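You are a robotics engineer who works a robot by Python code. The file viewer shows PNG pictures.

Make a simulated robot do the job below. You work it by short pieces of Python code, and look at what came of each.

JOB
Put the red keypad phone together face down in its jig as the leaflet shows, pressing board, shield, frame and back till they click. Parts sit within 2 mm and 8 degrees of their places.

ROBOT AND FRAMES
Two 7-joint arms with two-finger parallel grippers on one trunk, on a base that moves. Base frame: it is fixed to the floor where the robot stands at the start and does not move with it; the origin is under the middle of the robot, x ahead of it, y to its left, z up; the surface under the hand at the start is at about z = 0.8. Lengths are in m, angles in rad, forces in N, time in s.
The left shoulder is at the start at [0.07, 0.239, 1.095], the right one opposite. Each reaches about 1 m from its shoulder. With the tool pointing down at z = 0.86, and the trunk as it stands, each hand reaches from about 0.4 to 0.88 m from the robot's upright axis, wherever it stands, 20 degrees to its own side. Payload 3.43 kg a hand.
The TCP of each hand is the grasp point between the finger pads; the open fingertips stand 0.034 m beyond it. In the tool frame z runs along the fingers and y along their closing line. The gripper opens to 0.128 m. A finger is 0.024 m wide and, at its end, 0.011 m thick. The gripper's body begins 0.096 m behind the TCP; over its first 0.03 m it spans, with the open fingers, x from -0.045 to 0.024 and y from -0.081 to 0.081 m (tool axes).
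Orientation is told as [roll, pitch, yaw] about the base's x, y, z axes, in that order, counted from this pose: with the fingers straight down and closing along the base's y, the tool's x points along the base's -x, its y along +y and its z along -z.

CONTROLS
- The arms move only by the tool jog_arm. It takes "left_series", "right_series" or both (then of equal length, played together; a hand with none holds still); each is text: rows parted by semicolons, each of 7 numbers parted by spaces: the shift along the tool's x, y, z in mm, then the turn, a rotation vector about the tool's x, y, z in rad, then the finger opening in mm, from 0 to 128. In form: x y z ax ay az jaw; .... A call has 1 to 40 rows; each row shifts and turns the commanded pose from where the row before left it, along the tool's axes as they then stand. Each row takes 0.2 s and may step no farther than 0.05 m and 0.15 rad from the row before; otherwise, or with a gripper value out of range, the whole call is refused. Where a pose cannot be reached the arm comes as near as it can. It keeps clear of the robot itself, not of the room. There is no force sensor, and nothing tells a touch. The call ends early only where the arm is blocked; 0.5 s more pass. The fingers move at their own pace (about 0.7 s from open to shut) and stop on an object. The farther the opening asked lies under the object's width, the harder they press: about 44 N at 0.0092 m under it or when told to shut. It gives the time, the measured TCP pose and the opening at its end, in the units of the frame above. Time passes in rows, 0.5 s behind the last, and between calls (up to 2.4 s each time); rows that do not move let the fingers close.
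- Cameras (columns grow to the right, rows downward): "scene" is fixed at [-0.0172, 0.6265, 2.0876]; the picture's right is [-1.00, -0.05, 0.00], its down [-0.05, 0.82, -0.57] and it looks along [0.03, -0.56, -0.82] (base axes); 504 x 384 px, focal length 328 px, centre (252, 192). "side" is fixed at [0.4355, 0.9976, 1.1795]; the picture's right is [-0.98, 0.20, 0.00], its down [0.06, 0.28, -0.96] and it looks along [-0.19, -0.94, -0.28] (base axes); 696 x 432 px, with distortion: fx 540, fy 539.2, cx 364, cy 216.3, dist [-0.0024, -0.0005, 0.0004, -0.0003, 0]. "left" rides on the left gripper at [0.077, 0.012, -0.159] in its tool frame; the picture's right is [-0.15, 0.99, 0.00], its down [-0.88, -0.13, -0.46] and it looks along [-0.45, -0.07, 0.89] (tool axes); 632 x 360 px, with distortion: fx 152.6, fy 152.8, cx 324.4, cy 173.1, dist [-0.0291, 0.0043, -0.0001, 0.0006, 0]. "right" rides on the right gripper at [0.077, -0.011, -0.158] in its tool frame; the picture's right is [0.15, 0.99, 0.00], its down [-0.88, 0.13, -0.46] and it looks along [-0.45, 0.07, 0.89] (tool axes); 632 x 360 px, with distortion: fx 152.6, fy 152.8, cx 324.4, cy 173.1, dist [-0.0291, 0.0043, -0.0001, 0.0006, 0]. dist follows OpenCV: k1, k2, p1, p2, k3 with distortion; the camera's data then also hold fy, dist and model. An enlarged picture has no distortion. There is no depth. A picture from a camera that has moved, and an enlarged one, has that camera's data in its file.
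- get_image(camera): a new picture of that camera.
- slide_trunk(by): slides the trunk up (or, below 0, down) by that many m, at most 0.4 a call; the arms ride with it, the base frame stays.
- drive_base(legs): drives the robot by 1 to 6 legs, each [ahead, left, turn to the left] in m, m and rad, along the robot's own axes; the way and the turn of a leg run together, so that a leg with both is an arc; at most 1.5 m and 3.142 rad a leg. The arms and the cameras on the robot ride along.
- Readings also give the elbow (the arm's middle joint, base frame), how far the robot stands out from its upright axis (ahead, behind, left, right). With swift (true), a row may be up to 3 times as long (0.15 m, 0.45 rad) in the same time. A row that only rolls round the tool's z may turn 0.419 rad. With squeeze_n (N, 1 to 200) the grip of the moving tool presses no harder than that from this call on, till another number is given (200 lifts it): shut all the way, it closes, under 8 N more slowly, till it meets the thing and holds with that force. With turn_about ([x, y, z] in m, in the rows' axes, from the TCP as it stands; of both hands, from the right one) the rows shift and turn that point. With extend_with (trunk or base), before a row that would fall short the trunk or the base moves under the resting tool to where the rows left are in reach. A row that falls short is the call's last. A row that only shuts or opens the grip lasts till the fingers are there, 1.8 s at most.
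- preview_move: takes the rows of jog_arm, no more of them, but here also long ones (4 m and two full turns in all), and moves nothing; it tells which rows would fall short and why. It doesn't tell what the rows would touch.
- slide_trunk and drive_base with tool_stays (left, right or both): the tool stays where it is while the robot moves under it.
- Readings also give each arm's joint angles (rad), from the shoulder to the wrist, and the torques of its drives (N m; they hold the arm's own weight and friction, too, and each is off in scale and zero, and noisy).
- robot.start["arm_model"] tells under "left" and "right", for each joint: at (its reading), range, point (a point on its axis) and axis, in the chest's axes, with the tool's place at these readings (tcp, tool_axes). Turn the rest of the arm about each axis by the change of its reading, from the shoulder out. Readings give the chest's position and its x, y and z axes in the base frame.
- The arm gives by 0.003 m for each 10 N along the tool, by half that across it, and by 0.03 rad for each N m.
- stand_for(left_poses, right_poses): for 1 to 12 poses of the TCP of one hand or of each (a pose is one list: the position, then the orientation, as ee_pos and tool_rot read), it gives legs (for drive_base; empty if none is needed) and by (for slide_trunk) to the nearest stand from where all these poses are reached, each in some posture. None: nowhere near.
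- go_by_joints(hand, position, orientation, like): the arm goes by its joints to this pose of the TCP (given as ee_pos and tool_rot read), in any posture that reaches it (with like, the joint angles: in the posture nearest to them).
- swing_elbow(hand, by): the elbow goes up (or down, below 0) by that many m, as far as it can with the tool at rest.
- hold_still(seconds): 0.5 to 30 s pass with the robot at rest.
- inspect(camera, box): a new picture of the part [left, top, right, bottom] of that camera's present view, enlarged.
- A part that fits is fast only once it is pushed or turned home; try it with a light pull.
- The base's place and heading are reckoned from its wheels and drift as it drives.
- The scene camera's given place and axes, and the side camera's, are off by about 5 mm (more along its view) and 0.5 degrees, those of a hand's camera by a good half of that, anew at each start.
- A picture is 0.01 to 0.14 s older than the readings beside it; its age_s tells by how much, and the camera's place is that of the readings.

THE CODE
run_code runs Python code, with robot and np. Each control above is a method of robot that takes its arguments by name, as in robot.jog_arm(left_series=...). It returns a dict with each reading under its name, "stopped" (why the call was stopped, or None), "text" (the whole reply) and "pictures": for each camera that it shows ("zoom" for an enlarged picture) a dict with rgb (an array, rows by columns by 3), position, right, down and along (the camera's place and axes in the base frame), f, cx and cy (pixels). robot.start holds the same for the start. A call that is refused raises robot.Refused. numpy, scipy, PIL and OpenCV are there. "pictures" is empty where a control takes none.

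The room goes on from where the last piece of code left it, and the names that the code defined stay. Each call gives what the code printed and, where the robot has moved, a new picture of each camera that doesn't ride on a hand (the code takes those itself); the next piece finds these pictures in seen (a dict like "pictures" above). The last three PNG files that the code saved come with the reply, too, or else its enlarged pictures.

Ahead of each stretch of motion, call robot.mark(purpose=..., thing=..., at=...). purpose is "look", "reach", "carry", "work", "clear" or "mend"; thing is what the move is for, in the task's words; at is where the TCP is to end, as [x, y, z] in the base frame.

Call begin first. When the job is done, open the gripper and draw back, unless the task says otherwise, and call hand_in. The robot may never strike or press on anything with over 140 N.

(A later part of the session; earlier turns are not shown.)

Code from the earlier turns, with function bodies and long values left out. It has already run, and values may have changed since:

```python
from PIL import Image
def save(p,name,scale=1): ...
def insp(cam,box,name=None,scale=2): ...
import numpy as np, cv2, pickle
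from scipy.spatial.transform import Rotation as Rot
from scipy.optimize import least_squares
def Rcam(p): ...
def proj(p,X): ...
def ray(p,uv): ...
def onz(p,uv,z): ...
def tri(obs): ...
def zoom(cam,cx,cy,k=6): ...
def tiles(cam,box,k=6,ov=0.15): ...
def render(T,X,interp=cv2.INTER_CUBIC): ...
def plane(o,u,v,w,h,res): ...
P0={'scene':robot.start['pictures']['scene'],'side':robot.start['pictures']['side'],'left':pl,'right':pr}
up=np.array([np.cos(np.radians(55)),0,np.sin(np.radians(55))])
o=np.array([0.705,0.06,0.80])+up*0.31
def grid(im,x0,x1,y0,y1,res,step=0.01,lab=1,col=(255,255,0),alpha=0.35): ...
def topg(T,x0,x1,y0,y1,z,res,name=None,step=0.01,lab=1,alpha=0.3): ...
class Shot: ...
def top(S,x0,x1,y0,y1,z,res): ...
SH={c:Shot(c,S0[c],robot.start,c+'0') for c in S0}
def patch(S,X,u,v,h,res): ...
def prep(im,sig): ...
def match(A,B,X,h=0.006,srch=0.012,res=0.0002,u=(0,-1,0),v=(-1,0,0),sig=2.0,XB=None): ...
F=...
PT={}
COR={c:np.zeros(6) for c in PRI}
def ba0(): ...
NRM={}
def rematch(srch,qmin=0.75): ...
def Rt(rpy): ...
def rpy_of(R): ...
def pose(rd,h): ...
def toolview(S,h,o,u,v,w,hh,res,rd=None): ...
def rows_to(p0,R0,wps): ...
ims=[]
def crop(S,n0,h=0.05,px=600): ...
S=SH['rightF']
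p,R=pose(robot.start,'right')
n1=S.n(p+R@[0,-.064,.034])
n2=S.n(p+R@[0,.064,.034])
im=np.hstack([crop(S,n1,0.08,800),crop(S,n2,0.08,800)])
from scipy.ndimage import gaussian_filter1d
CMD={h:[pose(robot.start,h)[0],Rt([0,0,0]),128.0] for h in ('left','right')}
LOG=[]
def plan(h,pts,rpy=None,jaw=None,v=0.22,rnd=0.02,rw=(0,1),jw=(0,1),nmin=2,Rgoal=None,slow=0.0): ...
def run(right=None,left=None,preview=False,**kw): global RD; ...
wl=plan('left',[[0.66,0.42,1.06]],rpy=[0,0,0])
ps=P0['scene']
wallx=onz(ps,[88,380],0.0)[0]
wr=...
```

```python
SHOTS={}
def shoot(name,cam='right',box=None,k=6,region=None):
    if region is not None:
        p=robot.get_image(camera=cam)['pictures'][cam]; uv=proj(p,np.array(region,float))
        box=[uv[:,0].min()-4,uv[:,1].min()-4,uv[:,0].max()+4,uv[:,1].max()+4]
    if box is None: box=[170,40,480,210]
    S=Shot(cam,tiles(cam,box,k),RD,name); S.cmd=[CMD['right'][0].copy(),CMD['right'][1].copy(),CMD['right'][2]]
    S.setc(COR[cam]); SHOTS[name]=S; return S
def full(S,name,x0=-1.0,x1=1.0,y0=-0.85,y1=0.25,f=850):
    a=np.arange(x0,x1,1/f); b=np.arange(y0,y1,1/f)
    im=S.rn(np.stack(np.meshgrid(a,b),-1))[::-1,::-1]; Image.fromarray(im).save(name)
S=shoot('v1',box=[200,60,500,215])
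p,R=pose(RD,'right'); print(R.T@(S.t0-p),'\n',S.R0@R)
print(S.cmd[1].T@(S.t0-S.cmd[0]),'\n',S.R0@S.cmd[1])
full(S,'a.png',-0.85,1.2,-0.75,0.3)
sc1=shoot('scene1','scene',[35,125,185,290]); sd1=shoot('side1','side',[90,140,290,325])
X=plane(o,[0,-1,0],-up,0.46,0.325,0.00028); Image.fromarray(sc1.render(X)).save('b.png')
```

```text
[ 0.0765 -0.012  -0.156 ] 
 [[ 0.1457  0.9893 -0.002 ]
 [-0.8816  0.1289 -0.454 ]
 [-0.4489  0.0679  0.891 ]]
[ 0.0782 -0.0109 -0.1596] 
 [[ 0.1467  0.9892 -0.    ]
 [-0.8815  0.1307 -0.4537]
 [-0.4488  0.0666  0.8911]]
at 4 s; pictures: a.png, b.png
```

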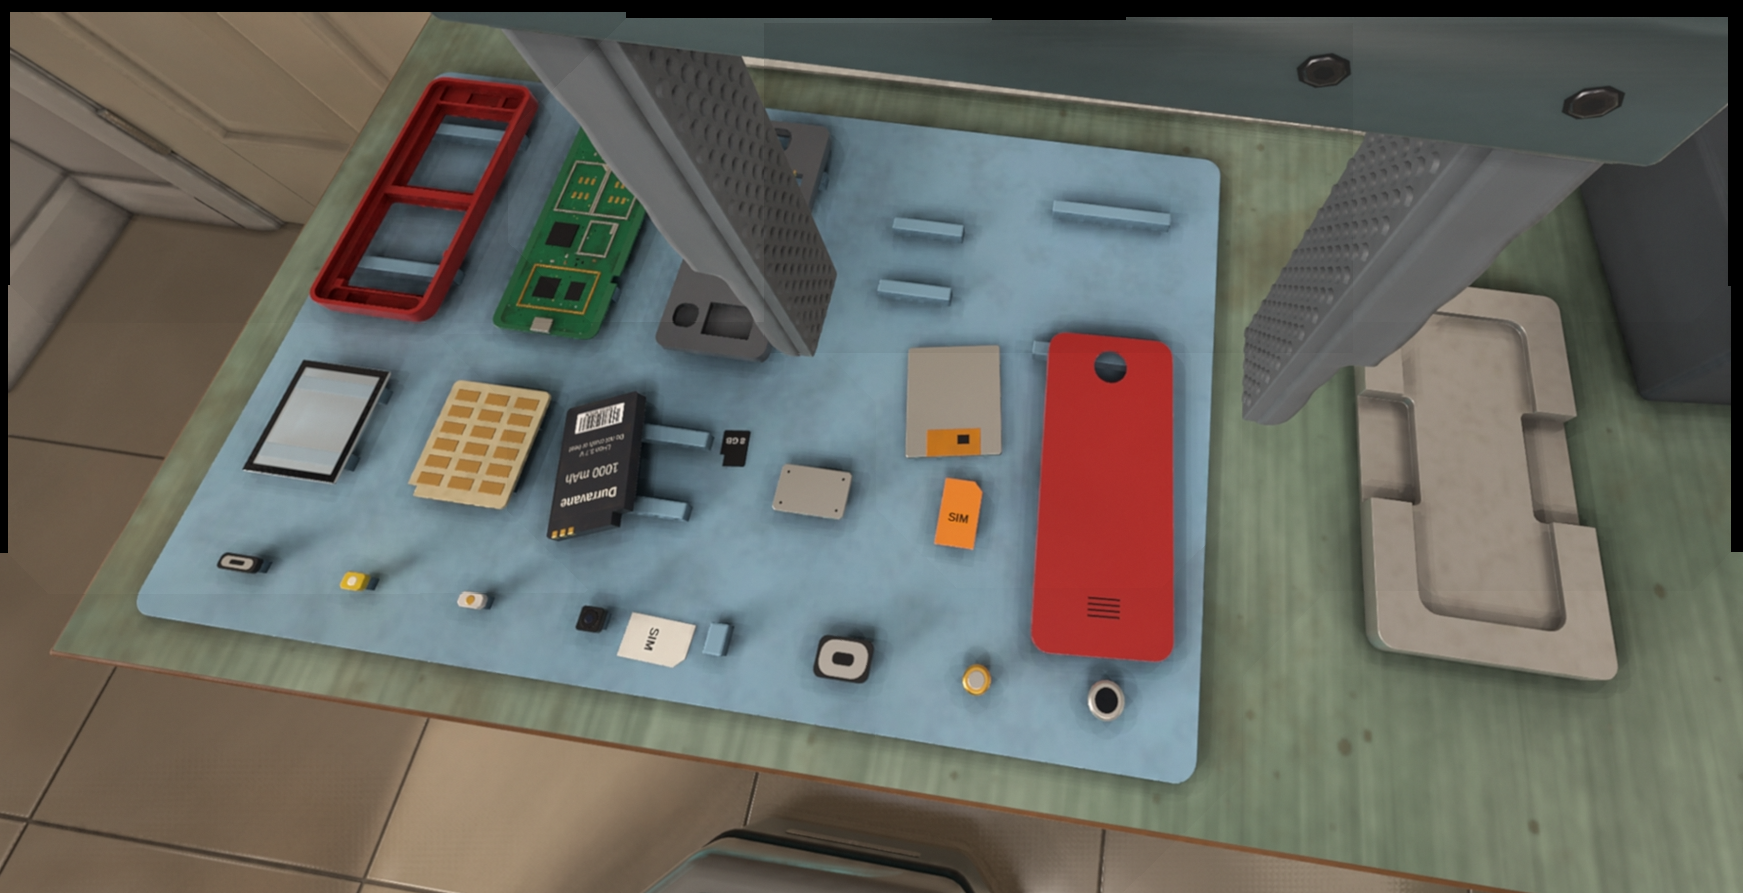

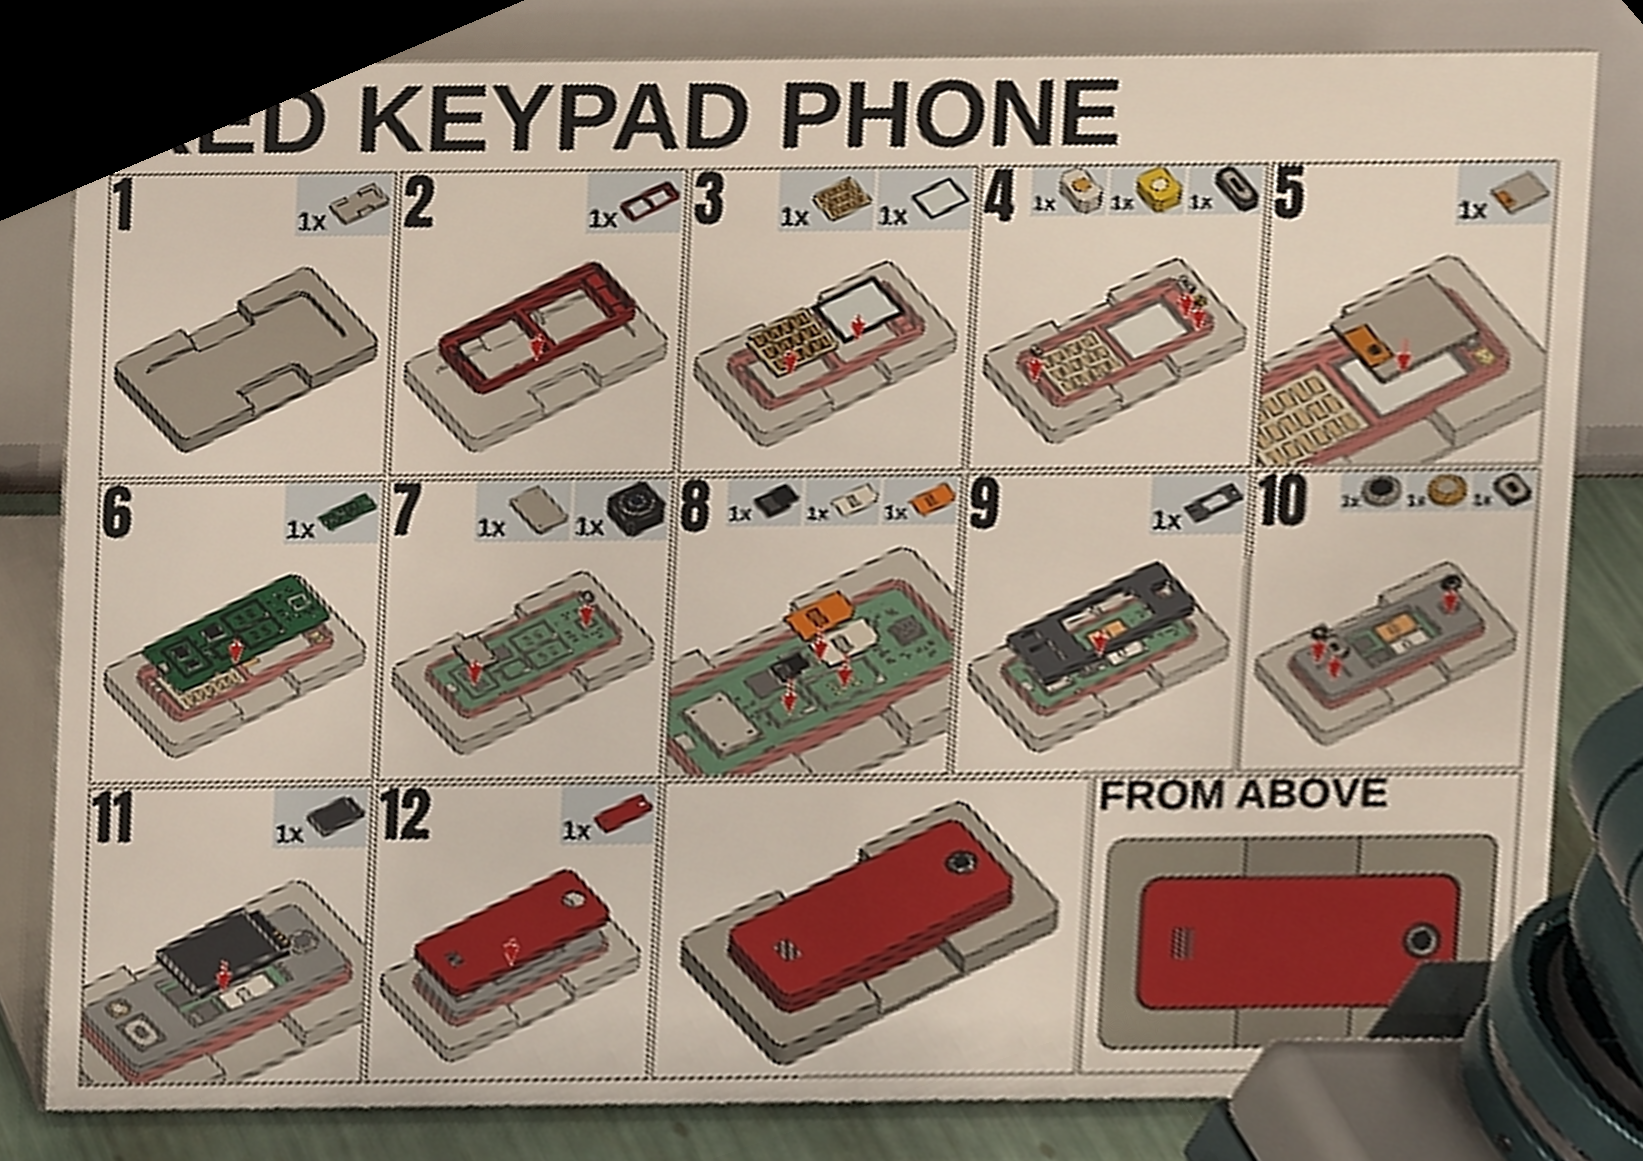

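```python
r=run(right=plan('right',[[0.565,0.03,0.915]],rpy=[0,0,0],jaw=85))
S=shoot('v2',box=[170,50,480,215]); full(S,'a.png',-1.0,1.0,-0.85,0.3)
r=run(right=plan('right',[[0.602,0.149,0.885]],rpy=[0,0,0],jaw=68))
S=shoot('v3',box=[130,20,400,215]); full(S,'b.png',-1.3,0.6,-1.05,0.3)
sd2=shoot('side3','side',[90,170,290,325])
```

```text
t=5.7 n=6 cmd [565.  30. 915.] read-cmd [-1.4  0.9  1.7] rot [-2.  2.  1.] open 84.9 stopped None
t=7.0 n=4 cmd [602. 149. 885.] read-cmd [-3.1  2.   1.5] rot [-5.  4.  1.] open 67.8 stopped None
at 7 s; pictures: scene, side, a.png, b.png
```

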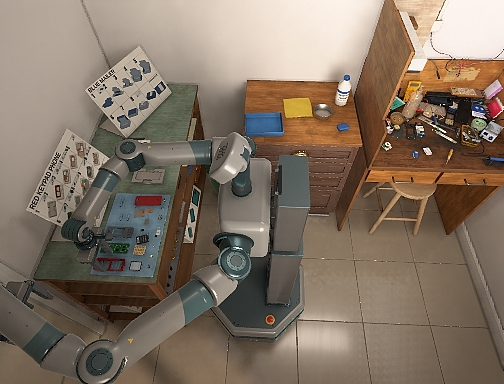

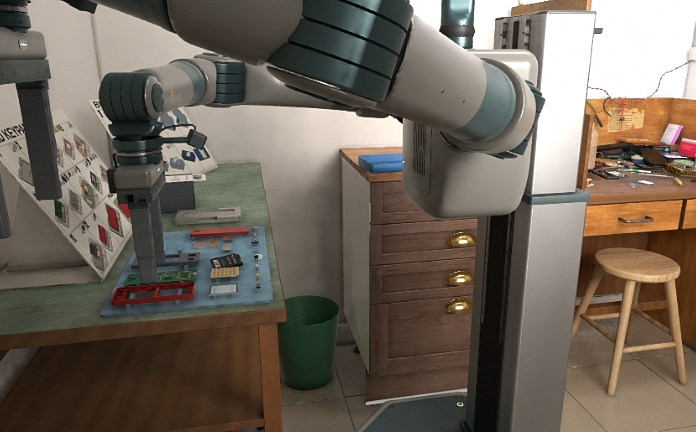

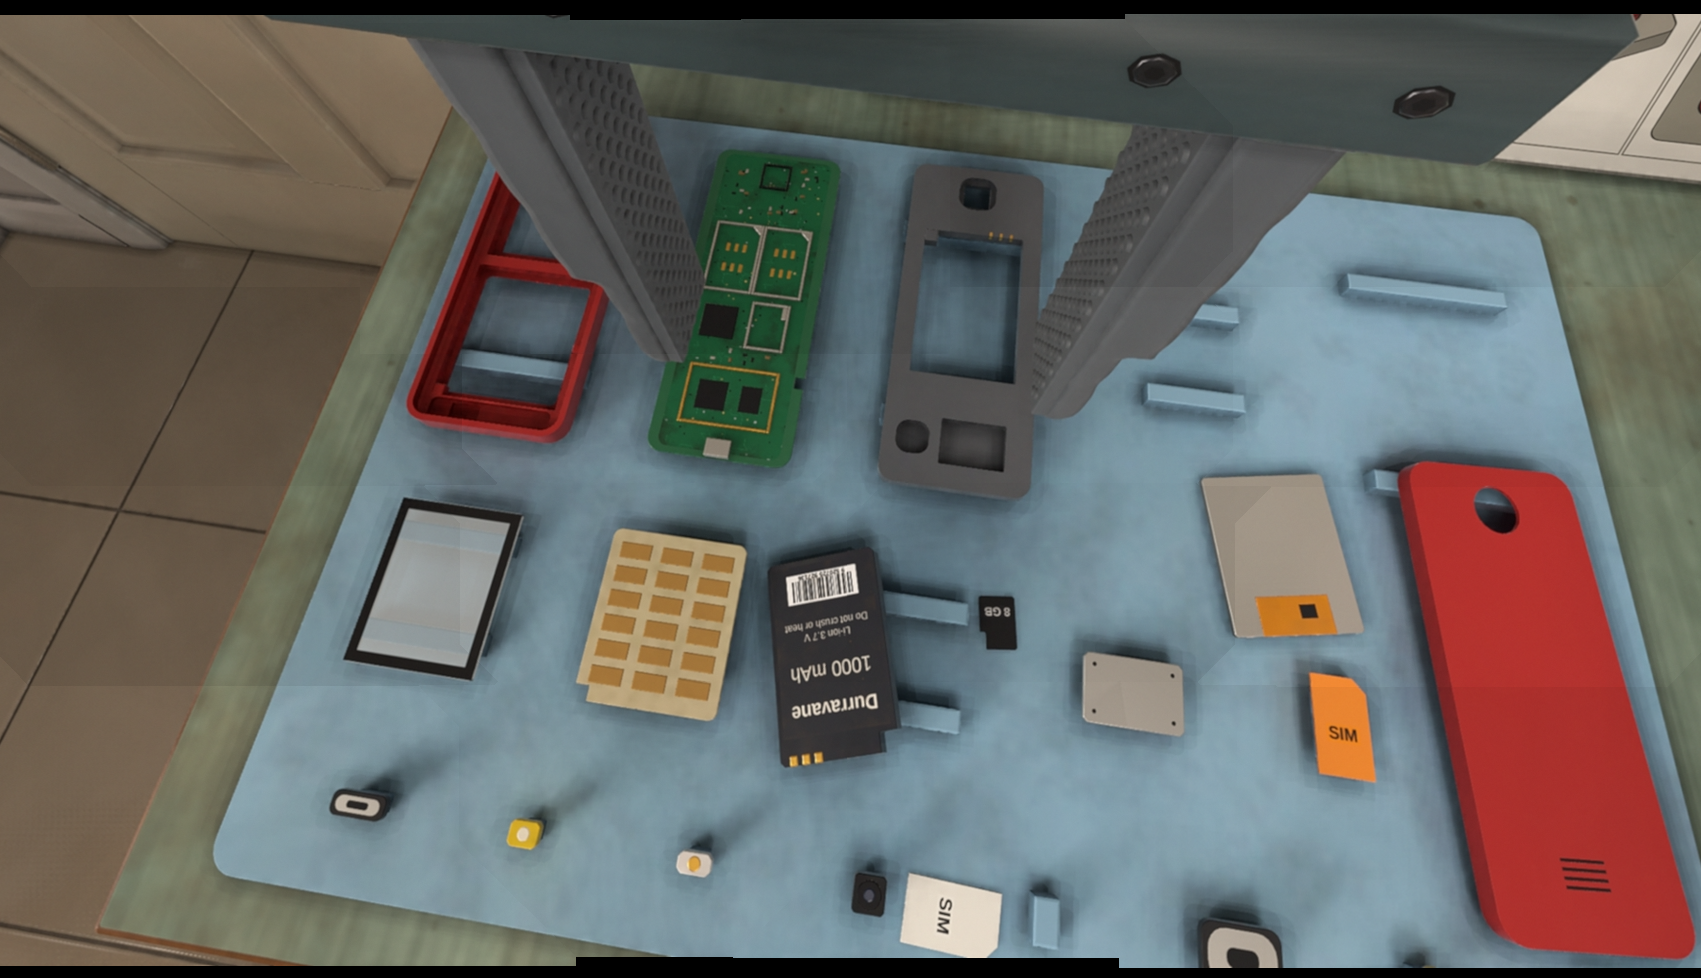

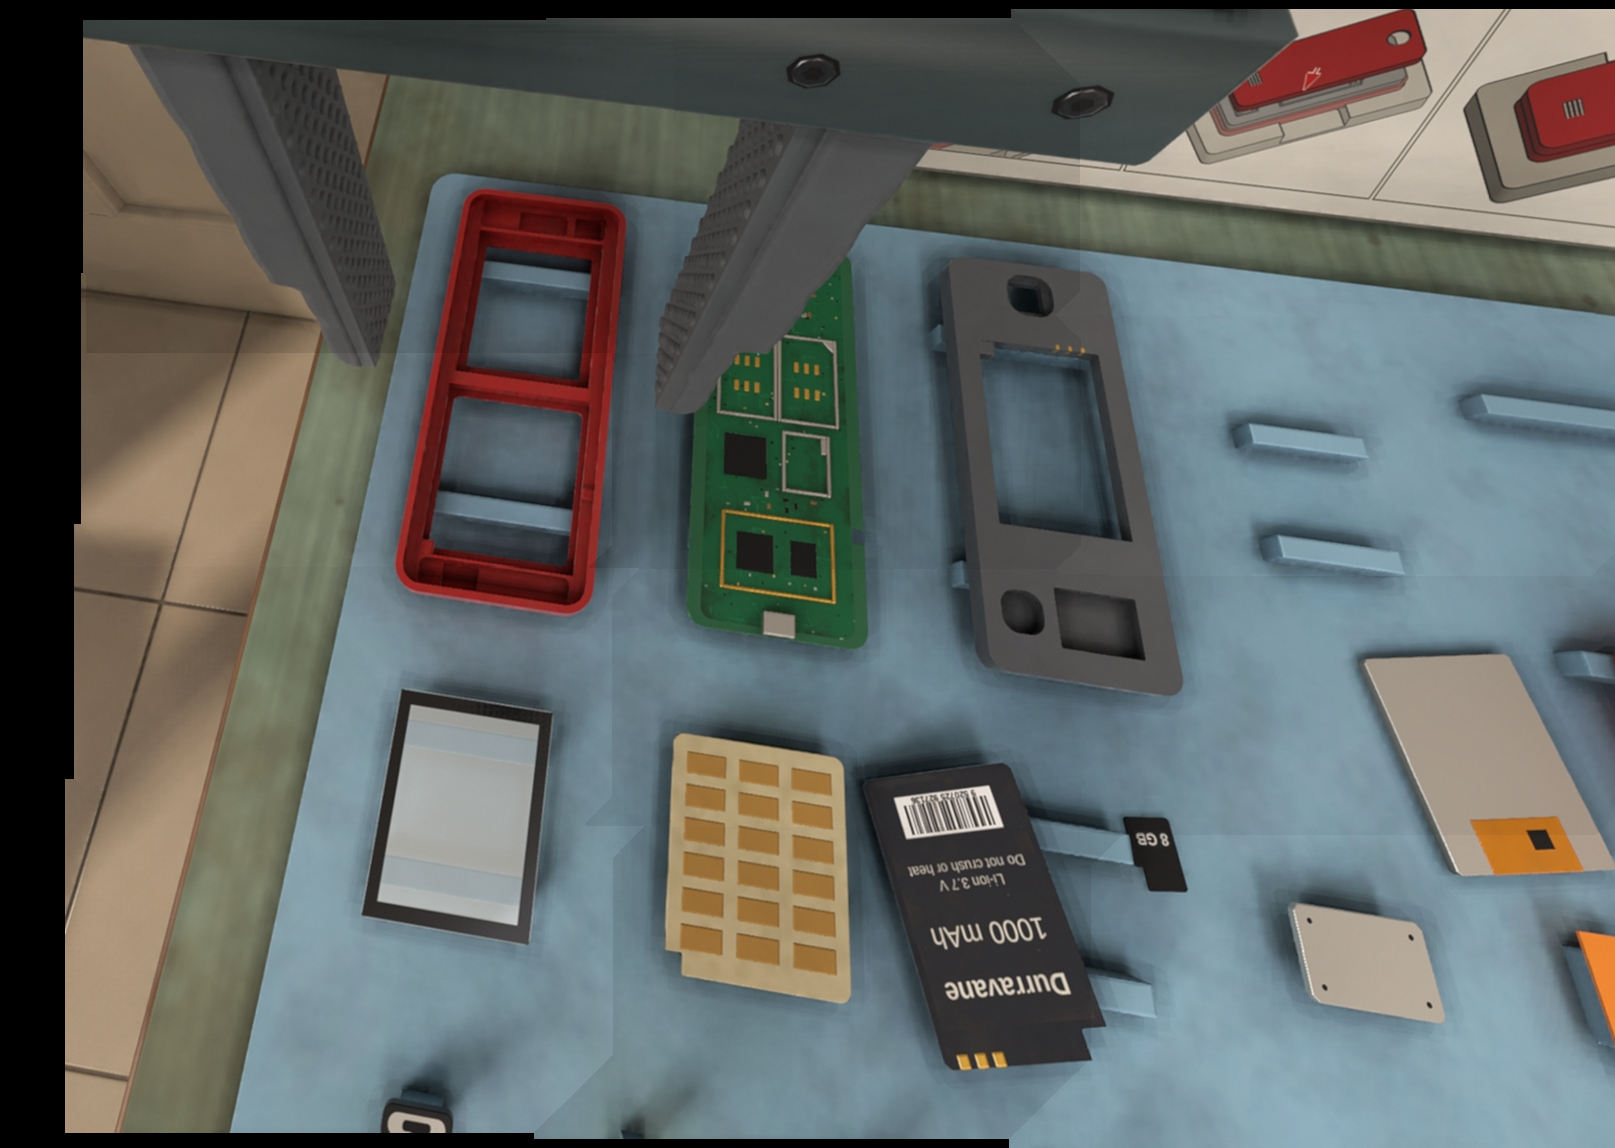

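```python
for nm in ('v1','v2','v3'):
    print(nm,len(SHOTS[nm].T),np.unique(np.array([t['position'] for t in SHOTS[nm].T]),axis=0))
S=shoot('v3b',box=[130,20,400,215]); print(S.t0)
for k in ('key','bsh','fpock'):
    Y,q=match(SHOTS['v3'],S,PT[k],0.008,0.004,0.0001); print(k,(Y-PT[k])*1000,q)
def pnp(S,X,N,sig=0.0003,prior=(0.004,0.008),base=None,verbose=True):
    R0,t0=base if base is not None else (S.R.copy(),S.t.copy()); X=np.array(X); N=np.array(N)
    def st(c): S.t=t0+c[:3]; S.R=R0@Rot.from_rotvec(c[3:]).as_matrix().T
    def f(c):
        st(c); r=((S.n(X)-N)/sig).ravel(); r=np.sign(r)*np.sqrt(4*np.log1p(r*r/4))
        return np.r_[r,c[:3]/prior[0],c[3:]/prior[1]]
    s=least_squares(lambda c:np.r_[((st(c),S.n(X))[1]-N).ravel()/sig,c[:3]/prior[0],c[3:]/prior[1]],np.zeros(6),x_scale=0.001,loss='soft_l1',f_scale=2)
    s=least_squares(f,s.x,x_scale=0.001); st(s.x)
    e=np.linalg.norm(S.n(X)-N,axis=1)*np.linalg.norm(X-S.t,axis=1)*1000
    if verbose: print(S.name,'pnp n',len(X),'median err mm %.3f'%np.median(e),'shift',np.round(s.x*1000,2))
    return e
for nm in ('v1','v2','v3','v3b'):
    S=SHOTS[nm]
    for srch in (0.008,0.002):
        X=[];N=[]
        for k in F:
            if k in NRM or k=='ear': continue
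            Y,q=match(SH['left'],S,PT[k],F[k][3]/1000,srch,0.00025,sig=2.5)
            if q>0.8: X.append(PT[k]); N.append(S.n(Y))
        pnp(S,X,N,0.0005)
topg(SHOTS['v2'],0.42,0.71,-0.22,0.20,0.812,0.00025,'a.png',0.02,alpha=0.15);
topg(SHOTS['v1'],0.36,0.71,-0.42,0.0,0.7982,0.00025,'b.png',0.02,alpha=0.15);
```

```text
v1 12 [[ 0.4418 -0.1509  1.1396]]
v2 16 [[0.4883 0.0197 1.0737]]
v3 12 [[0.5235 0.1389 1.0456]]
[0.5235 0.1389 1.0456]
key [0.0002 0.0019 0.    ] 0.9971592426300049
bsh [ 0.0068 -0.0005  0.    ] 0.9896475076675415
fpock [0.0036 0.0023 0.    ] 0.9899007081985474
v1 pnp n 23 median err mm 0.169 shift [ 1.51  2.22  1.49 -1.59  3.24 -1.02]
v1 pnp n 21 median err mm 0.137 shift [-0.08  0.03  0.02 -0.09 -0.24  0.01]
v2 pnp n 19 median err mm 0.120 shift [ 0.77  1.21  1.81 -2.02  5.14  0.95]
v2 pnp n 19 median err mm 0.109 shift [ 0.18  0.09  0.04 -0.32  0.65 -0.02]
v3 pnp n 12 median err mm 0.160 shift [ 1.02  2.03  0.54 -2.57  4.4  -0.76]
v3 pnp n 11 median err mm 0.123 shift [ 0.35 -0.13  0.15  0.57  1.35 -0.05]
v3b pnp n 12 median err mm 0.153 shift [ 0.99  1.99  0.56 -2.41  4.28 -0.74]
v3b pnp n 11 median err mm 0.115 shift [ 0.33 -0.13  0.14  0.55  1.29 -0.05]
at 7 s; pictures: a.png, b.png
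```

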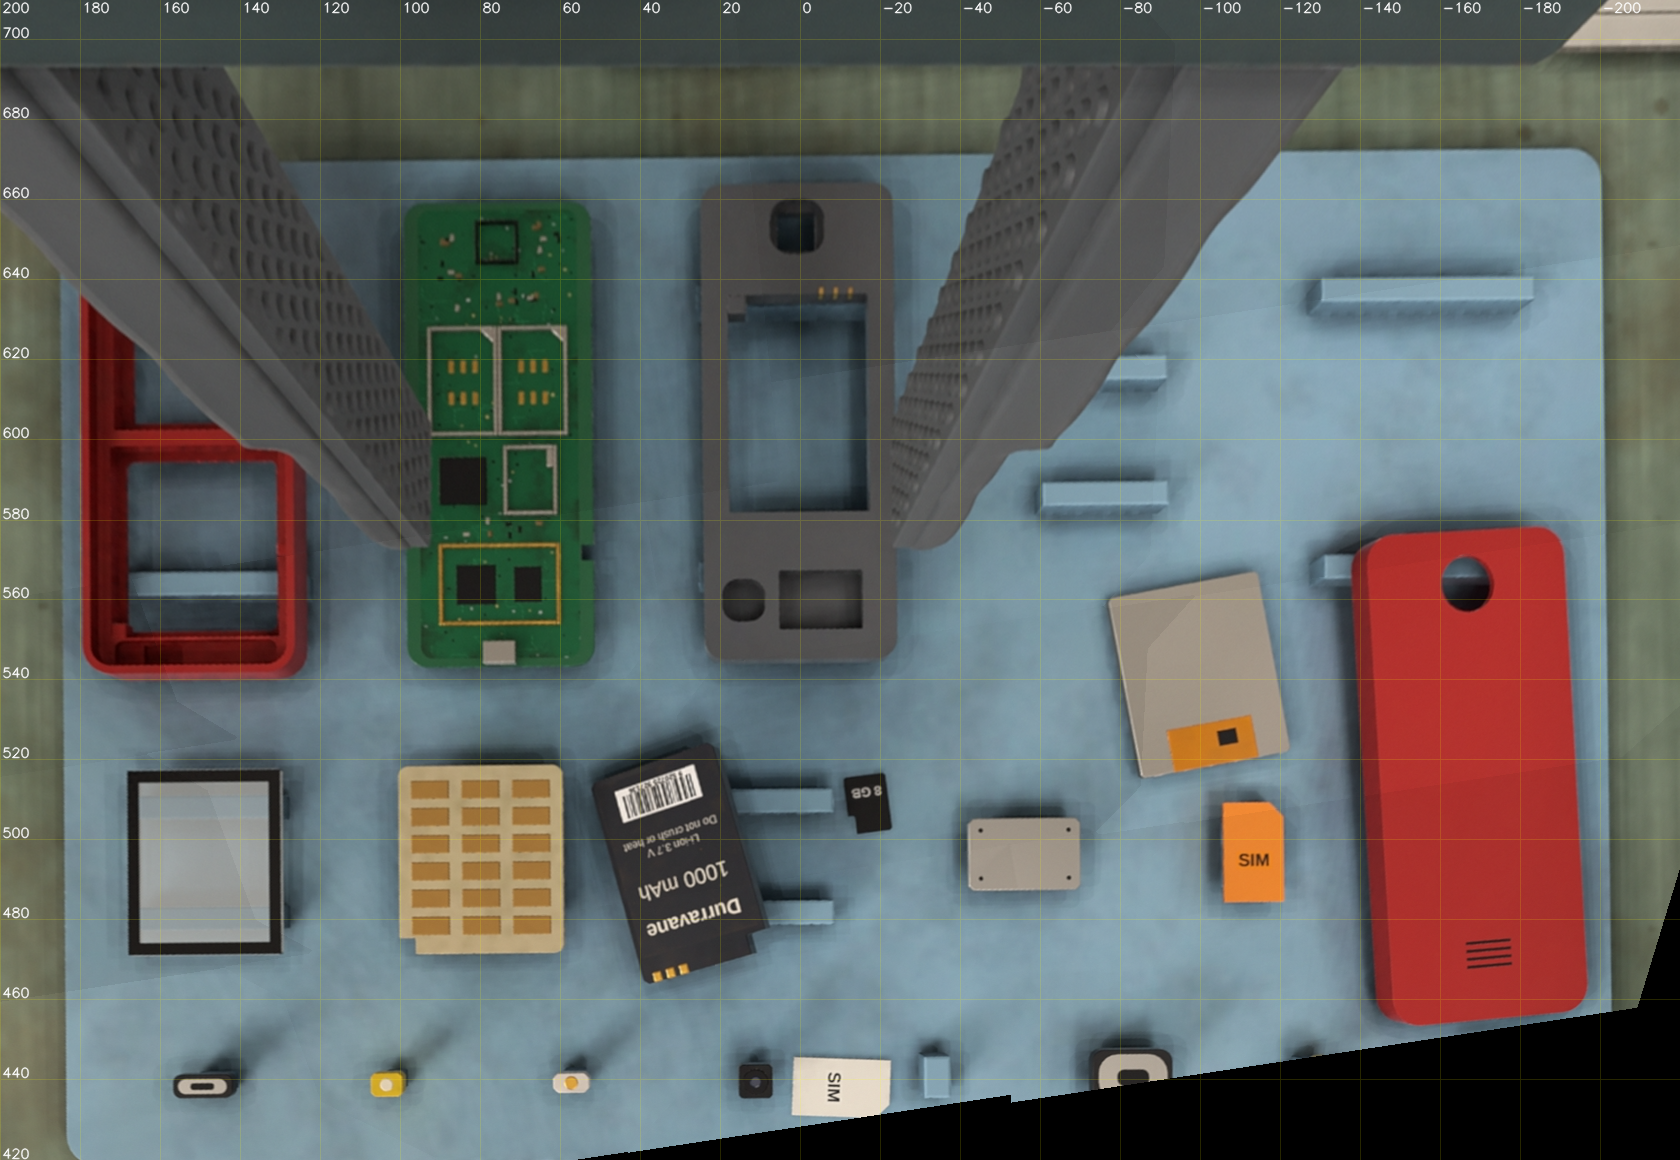

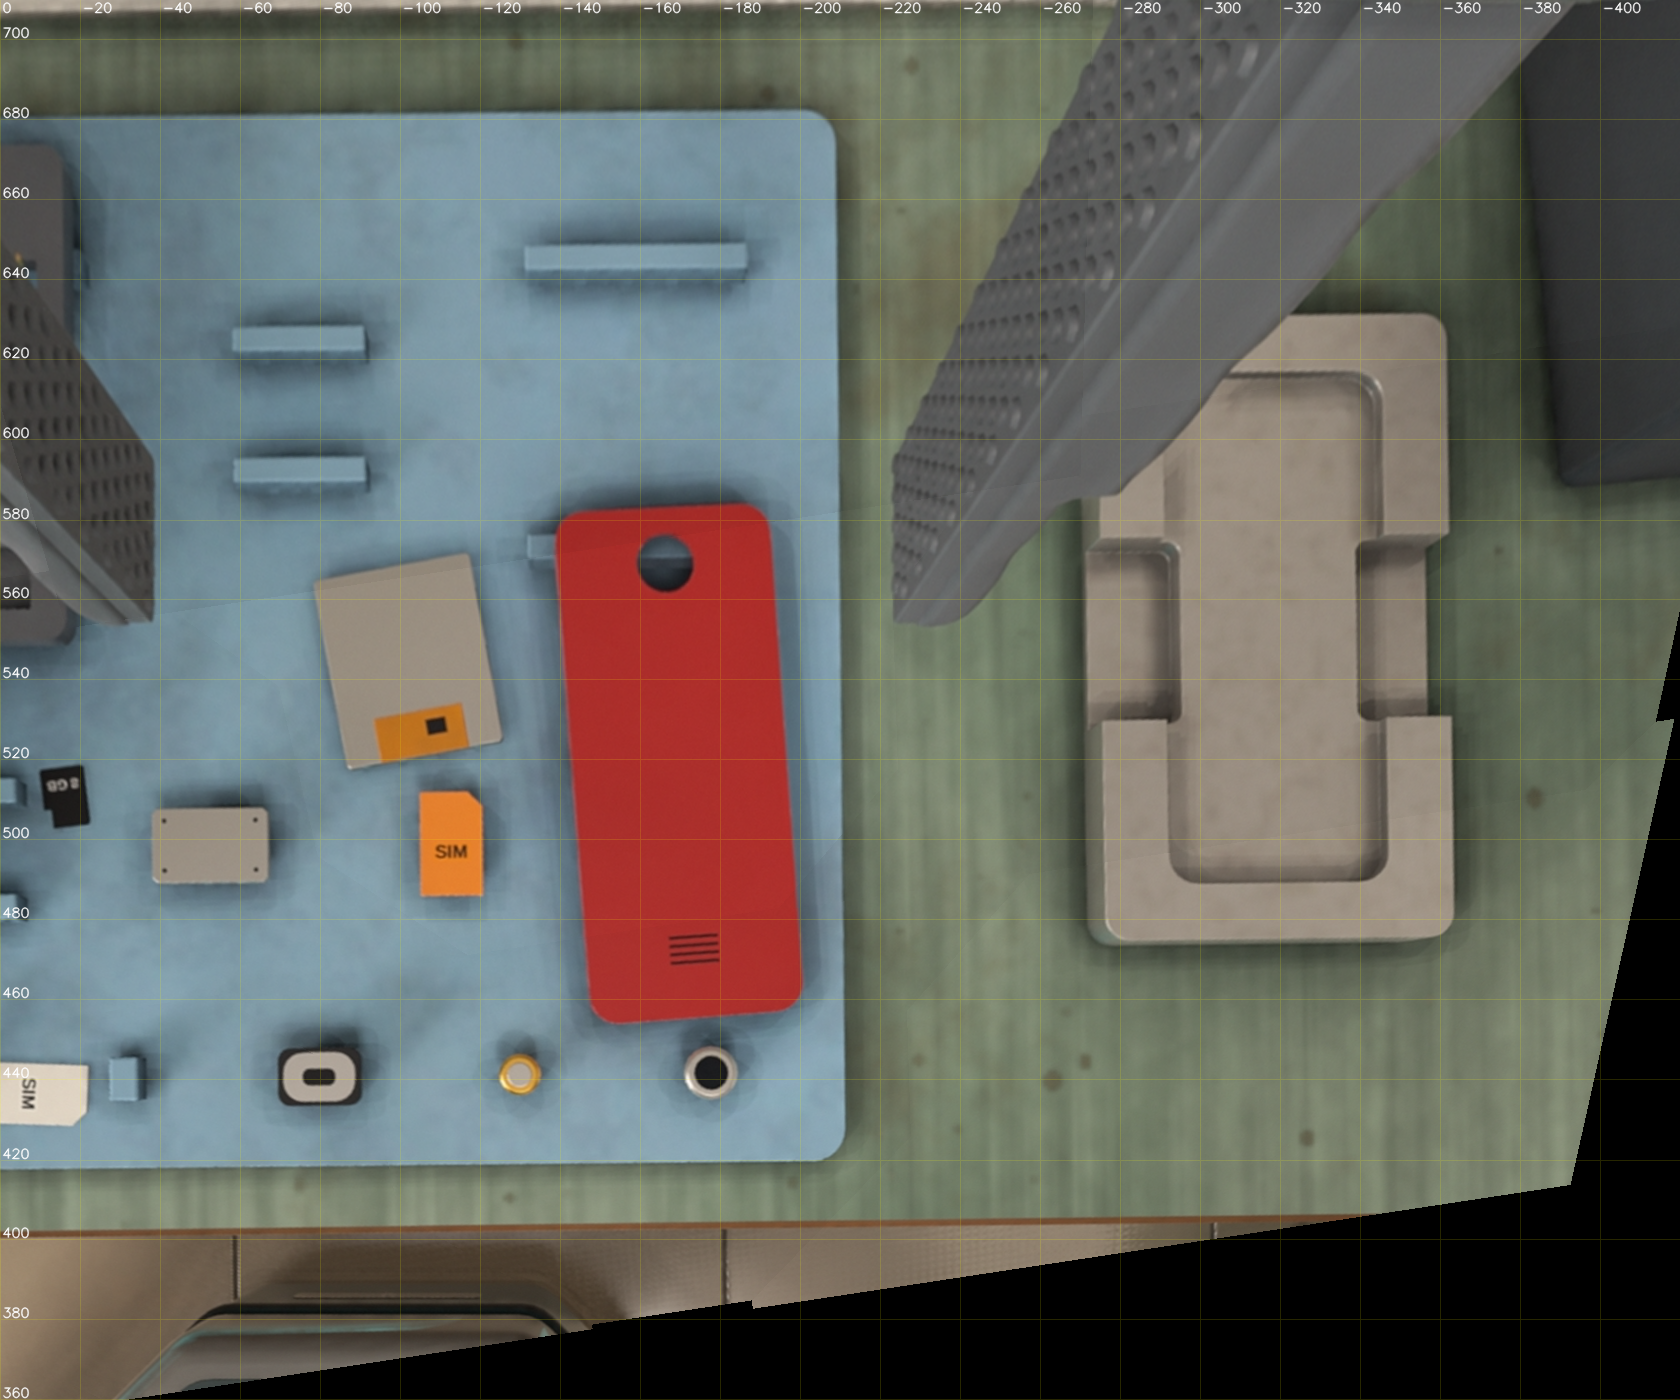

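```python
SHOTS['v0']=SH['right']; SH['right'].name='v0'; SH['right'].T=SH['right'].T+SH['rightF'].T
SH['right'].cmd=[np.array(robot.start['right_ee_pos']),Rt([0,0,0]),128.0]
# mount: camera place and axes in the tool frame
Rm0=np.array([[0.1467,0.9892,0],[-0.8815,0.1307,-0.4537],[-0.4488,0.0666,0.8911]]); u_,s_,v_=np.linalg.svd(Rm0); Rm0=u_@v_
tm0=np.array([0.077,-0.011,-0.158])
c=COR['right']; MT={'t':tm0+Rm0.T@c[:3],'R':Rot.from_rotvec(c[3:]).as_matrix().T@Rm0}
def ntool(P):
    c=(np.asarray(P,float)-MT['t'])@MT['R'].T; return c[...,:2]/c[...,2:]
rows=[]; CN={}
for nm,o_ in (('v0',.128),('v1',.105),('v2',.085),('v3',.068)):
    row=[]
    for sg in (-1,1):
        for sx in (1,-1):
            n0=ntool([sx*0.012,sg*o_/2,0.034]); CN[nm,sg,sx]=n0
            im=crop(SHOTS[nm],n0,0.02,400); im=np.clip((im/255.)**0.8*290,0,255).astype(np.uint8).copy()
            for q in range(0,400,50): cv2.line(im,(q,0),(q,8),(255,255,0),1); cv2.line(im,(0,q),(8,q),(255,255,0),1)
            cv2.drawMarker(im,(200,200),(255,0,0),0,9,1); row.append(im)
    rows.append(np.hstack(row))
Image.fromarray(np.vstack(rows)).save('a.png')
```

```text
at 7 s; pictures: a.png
```

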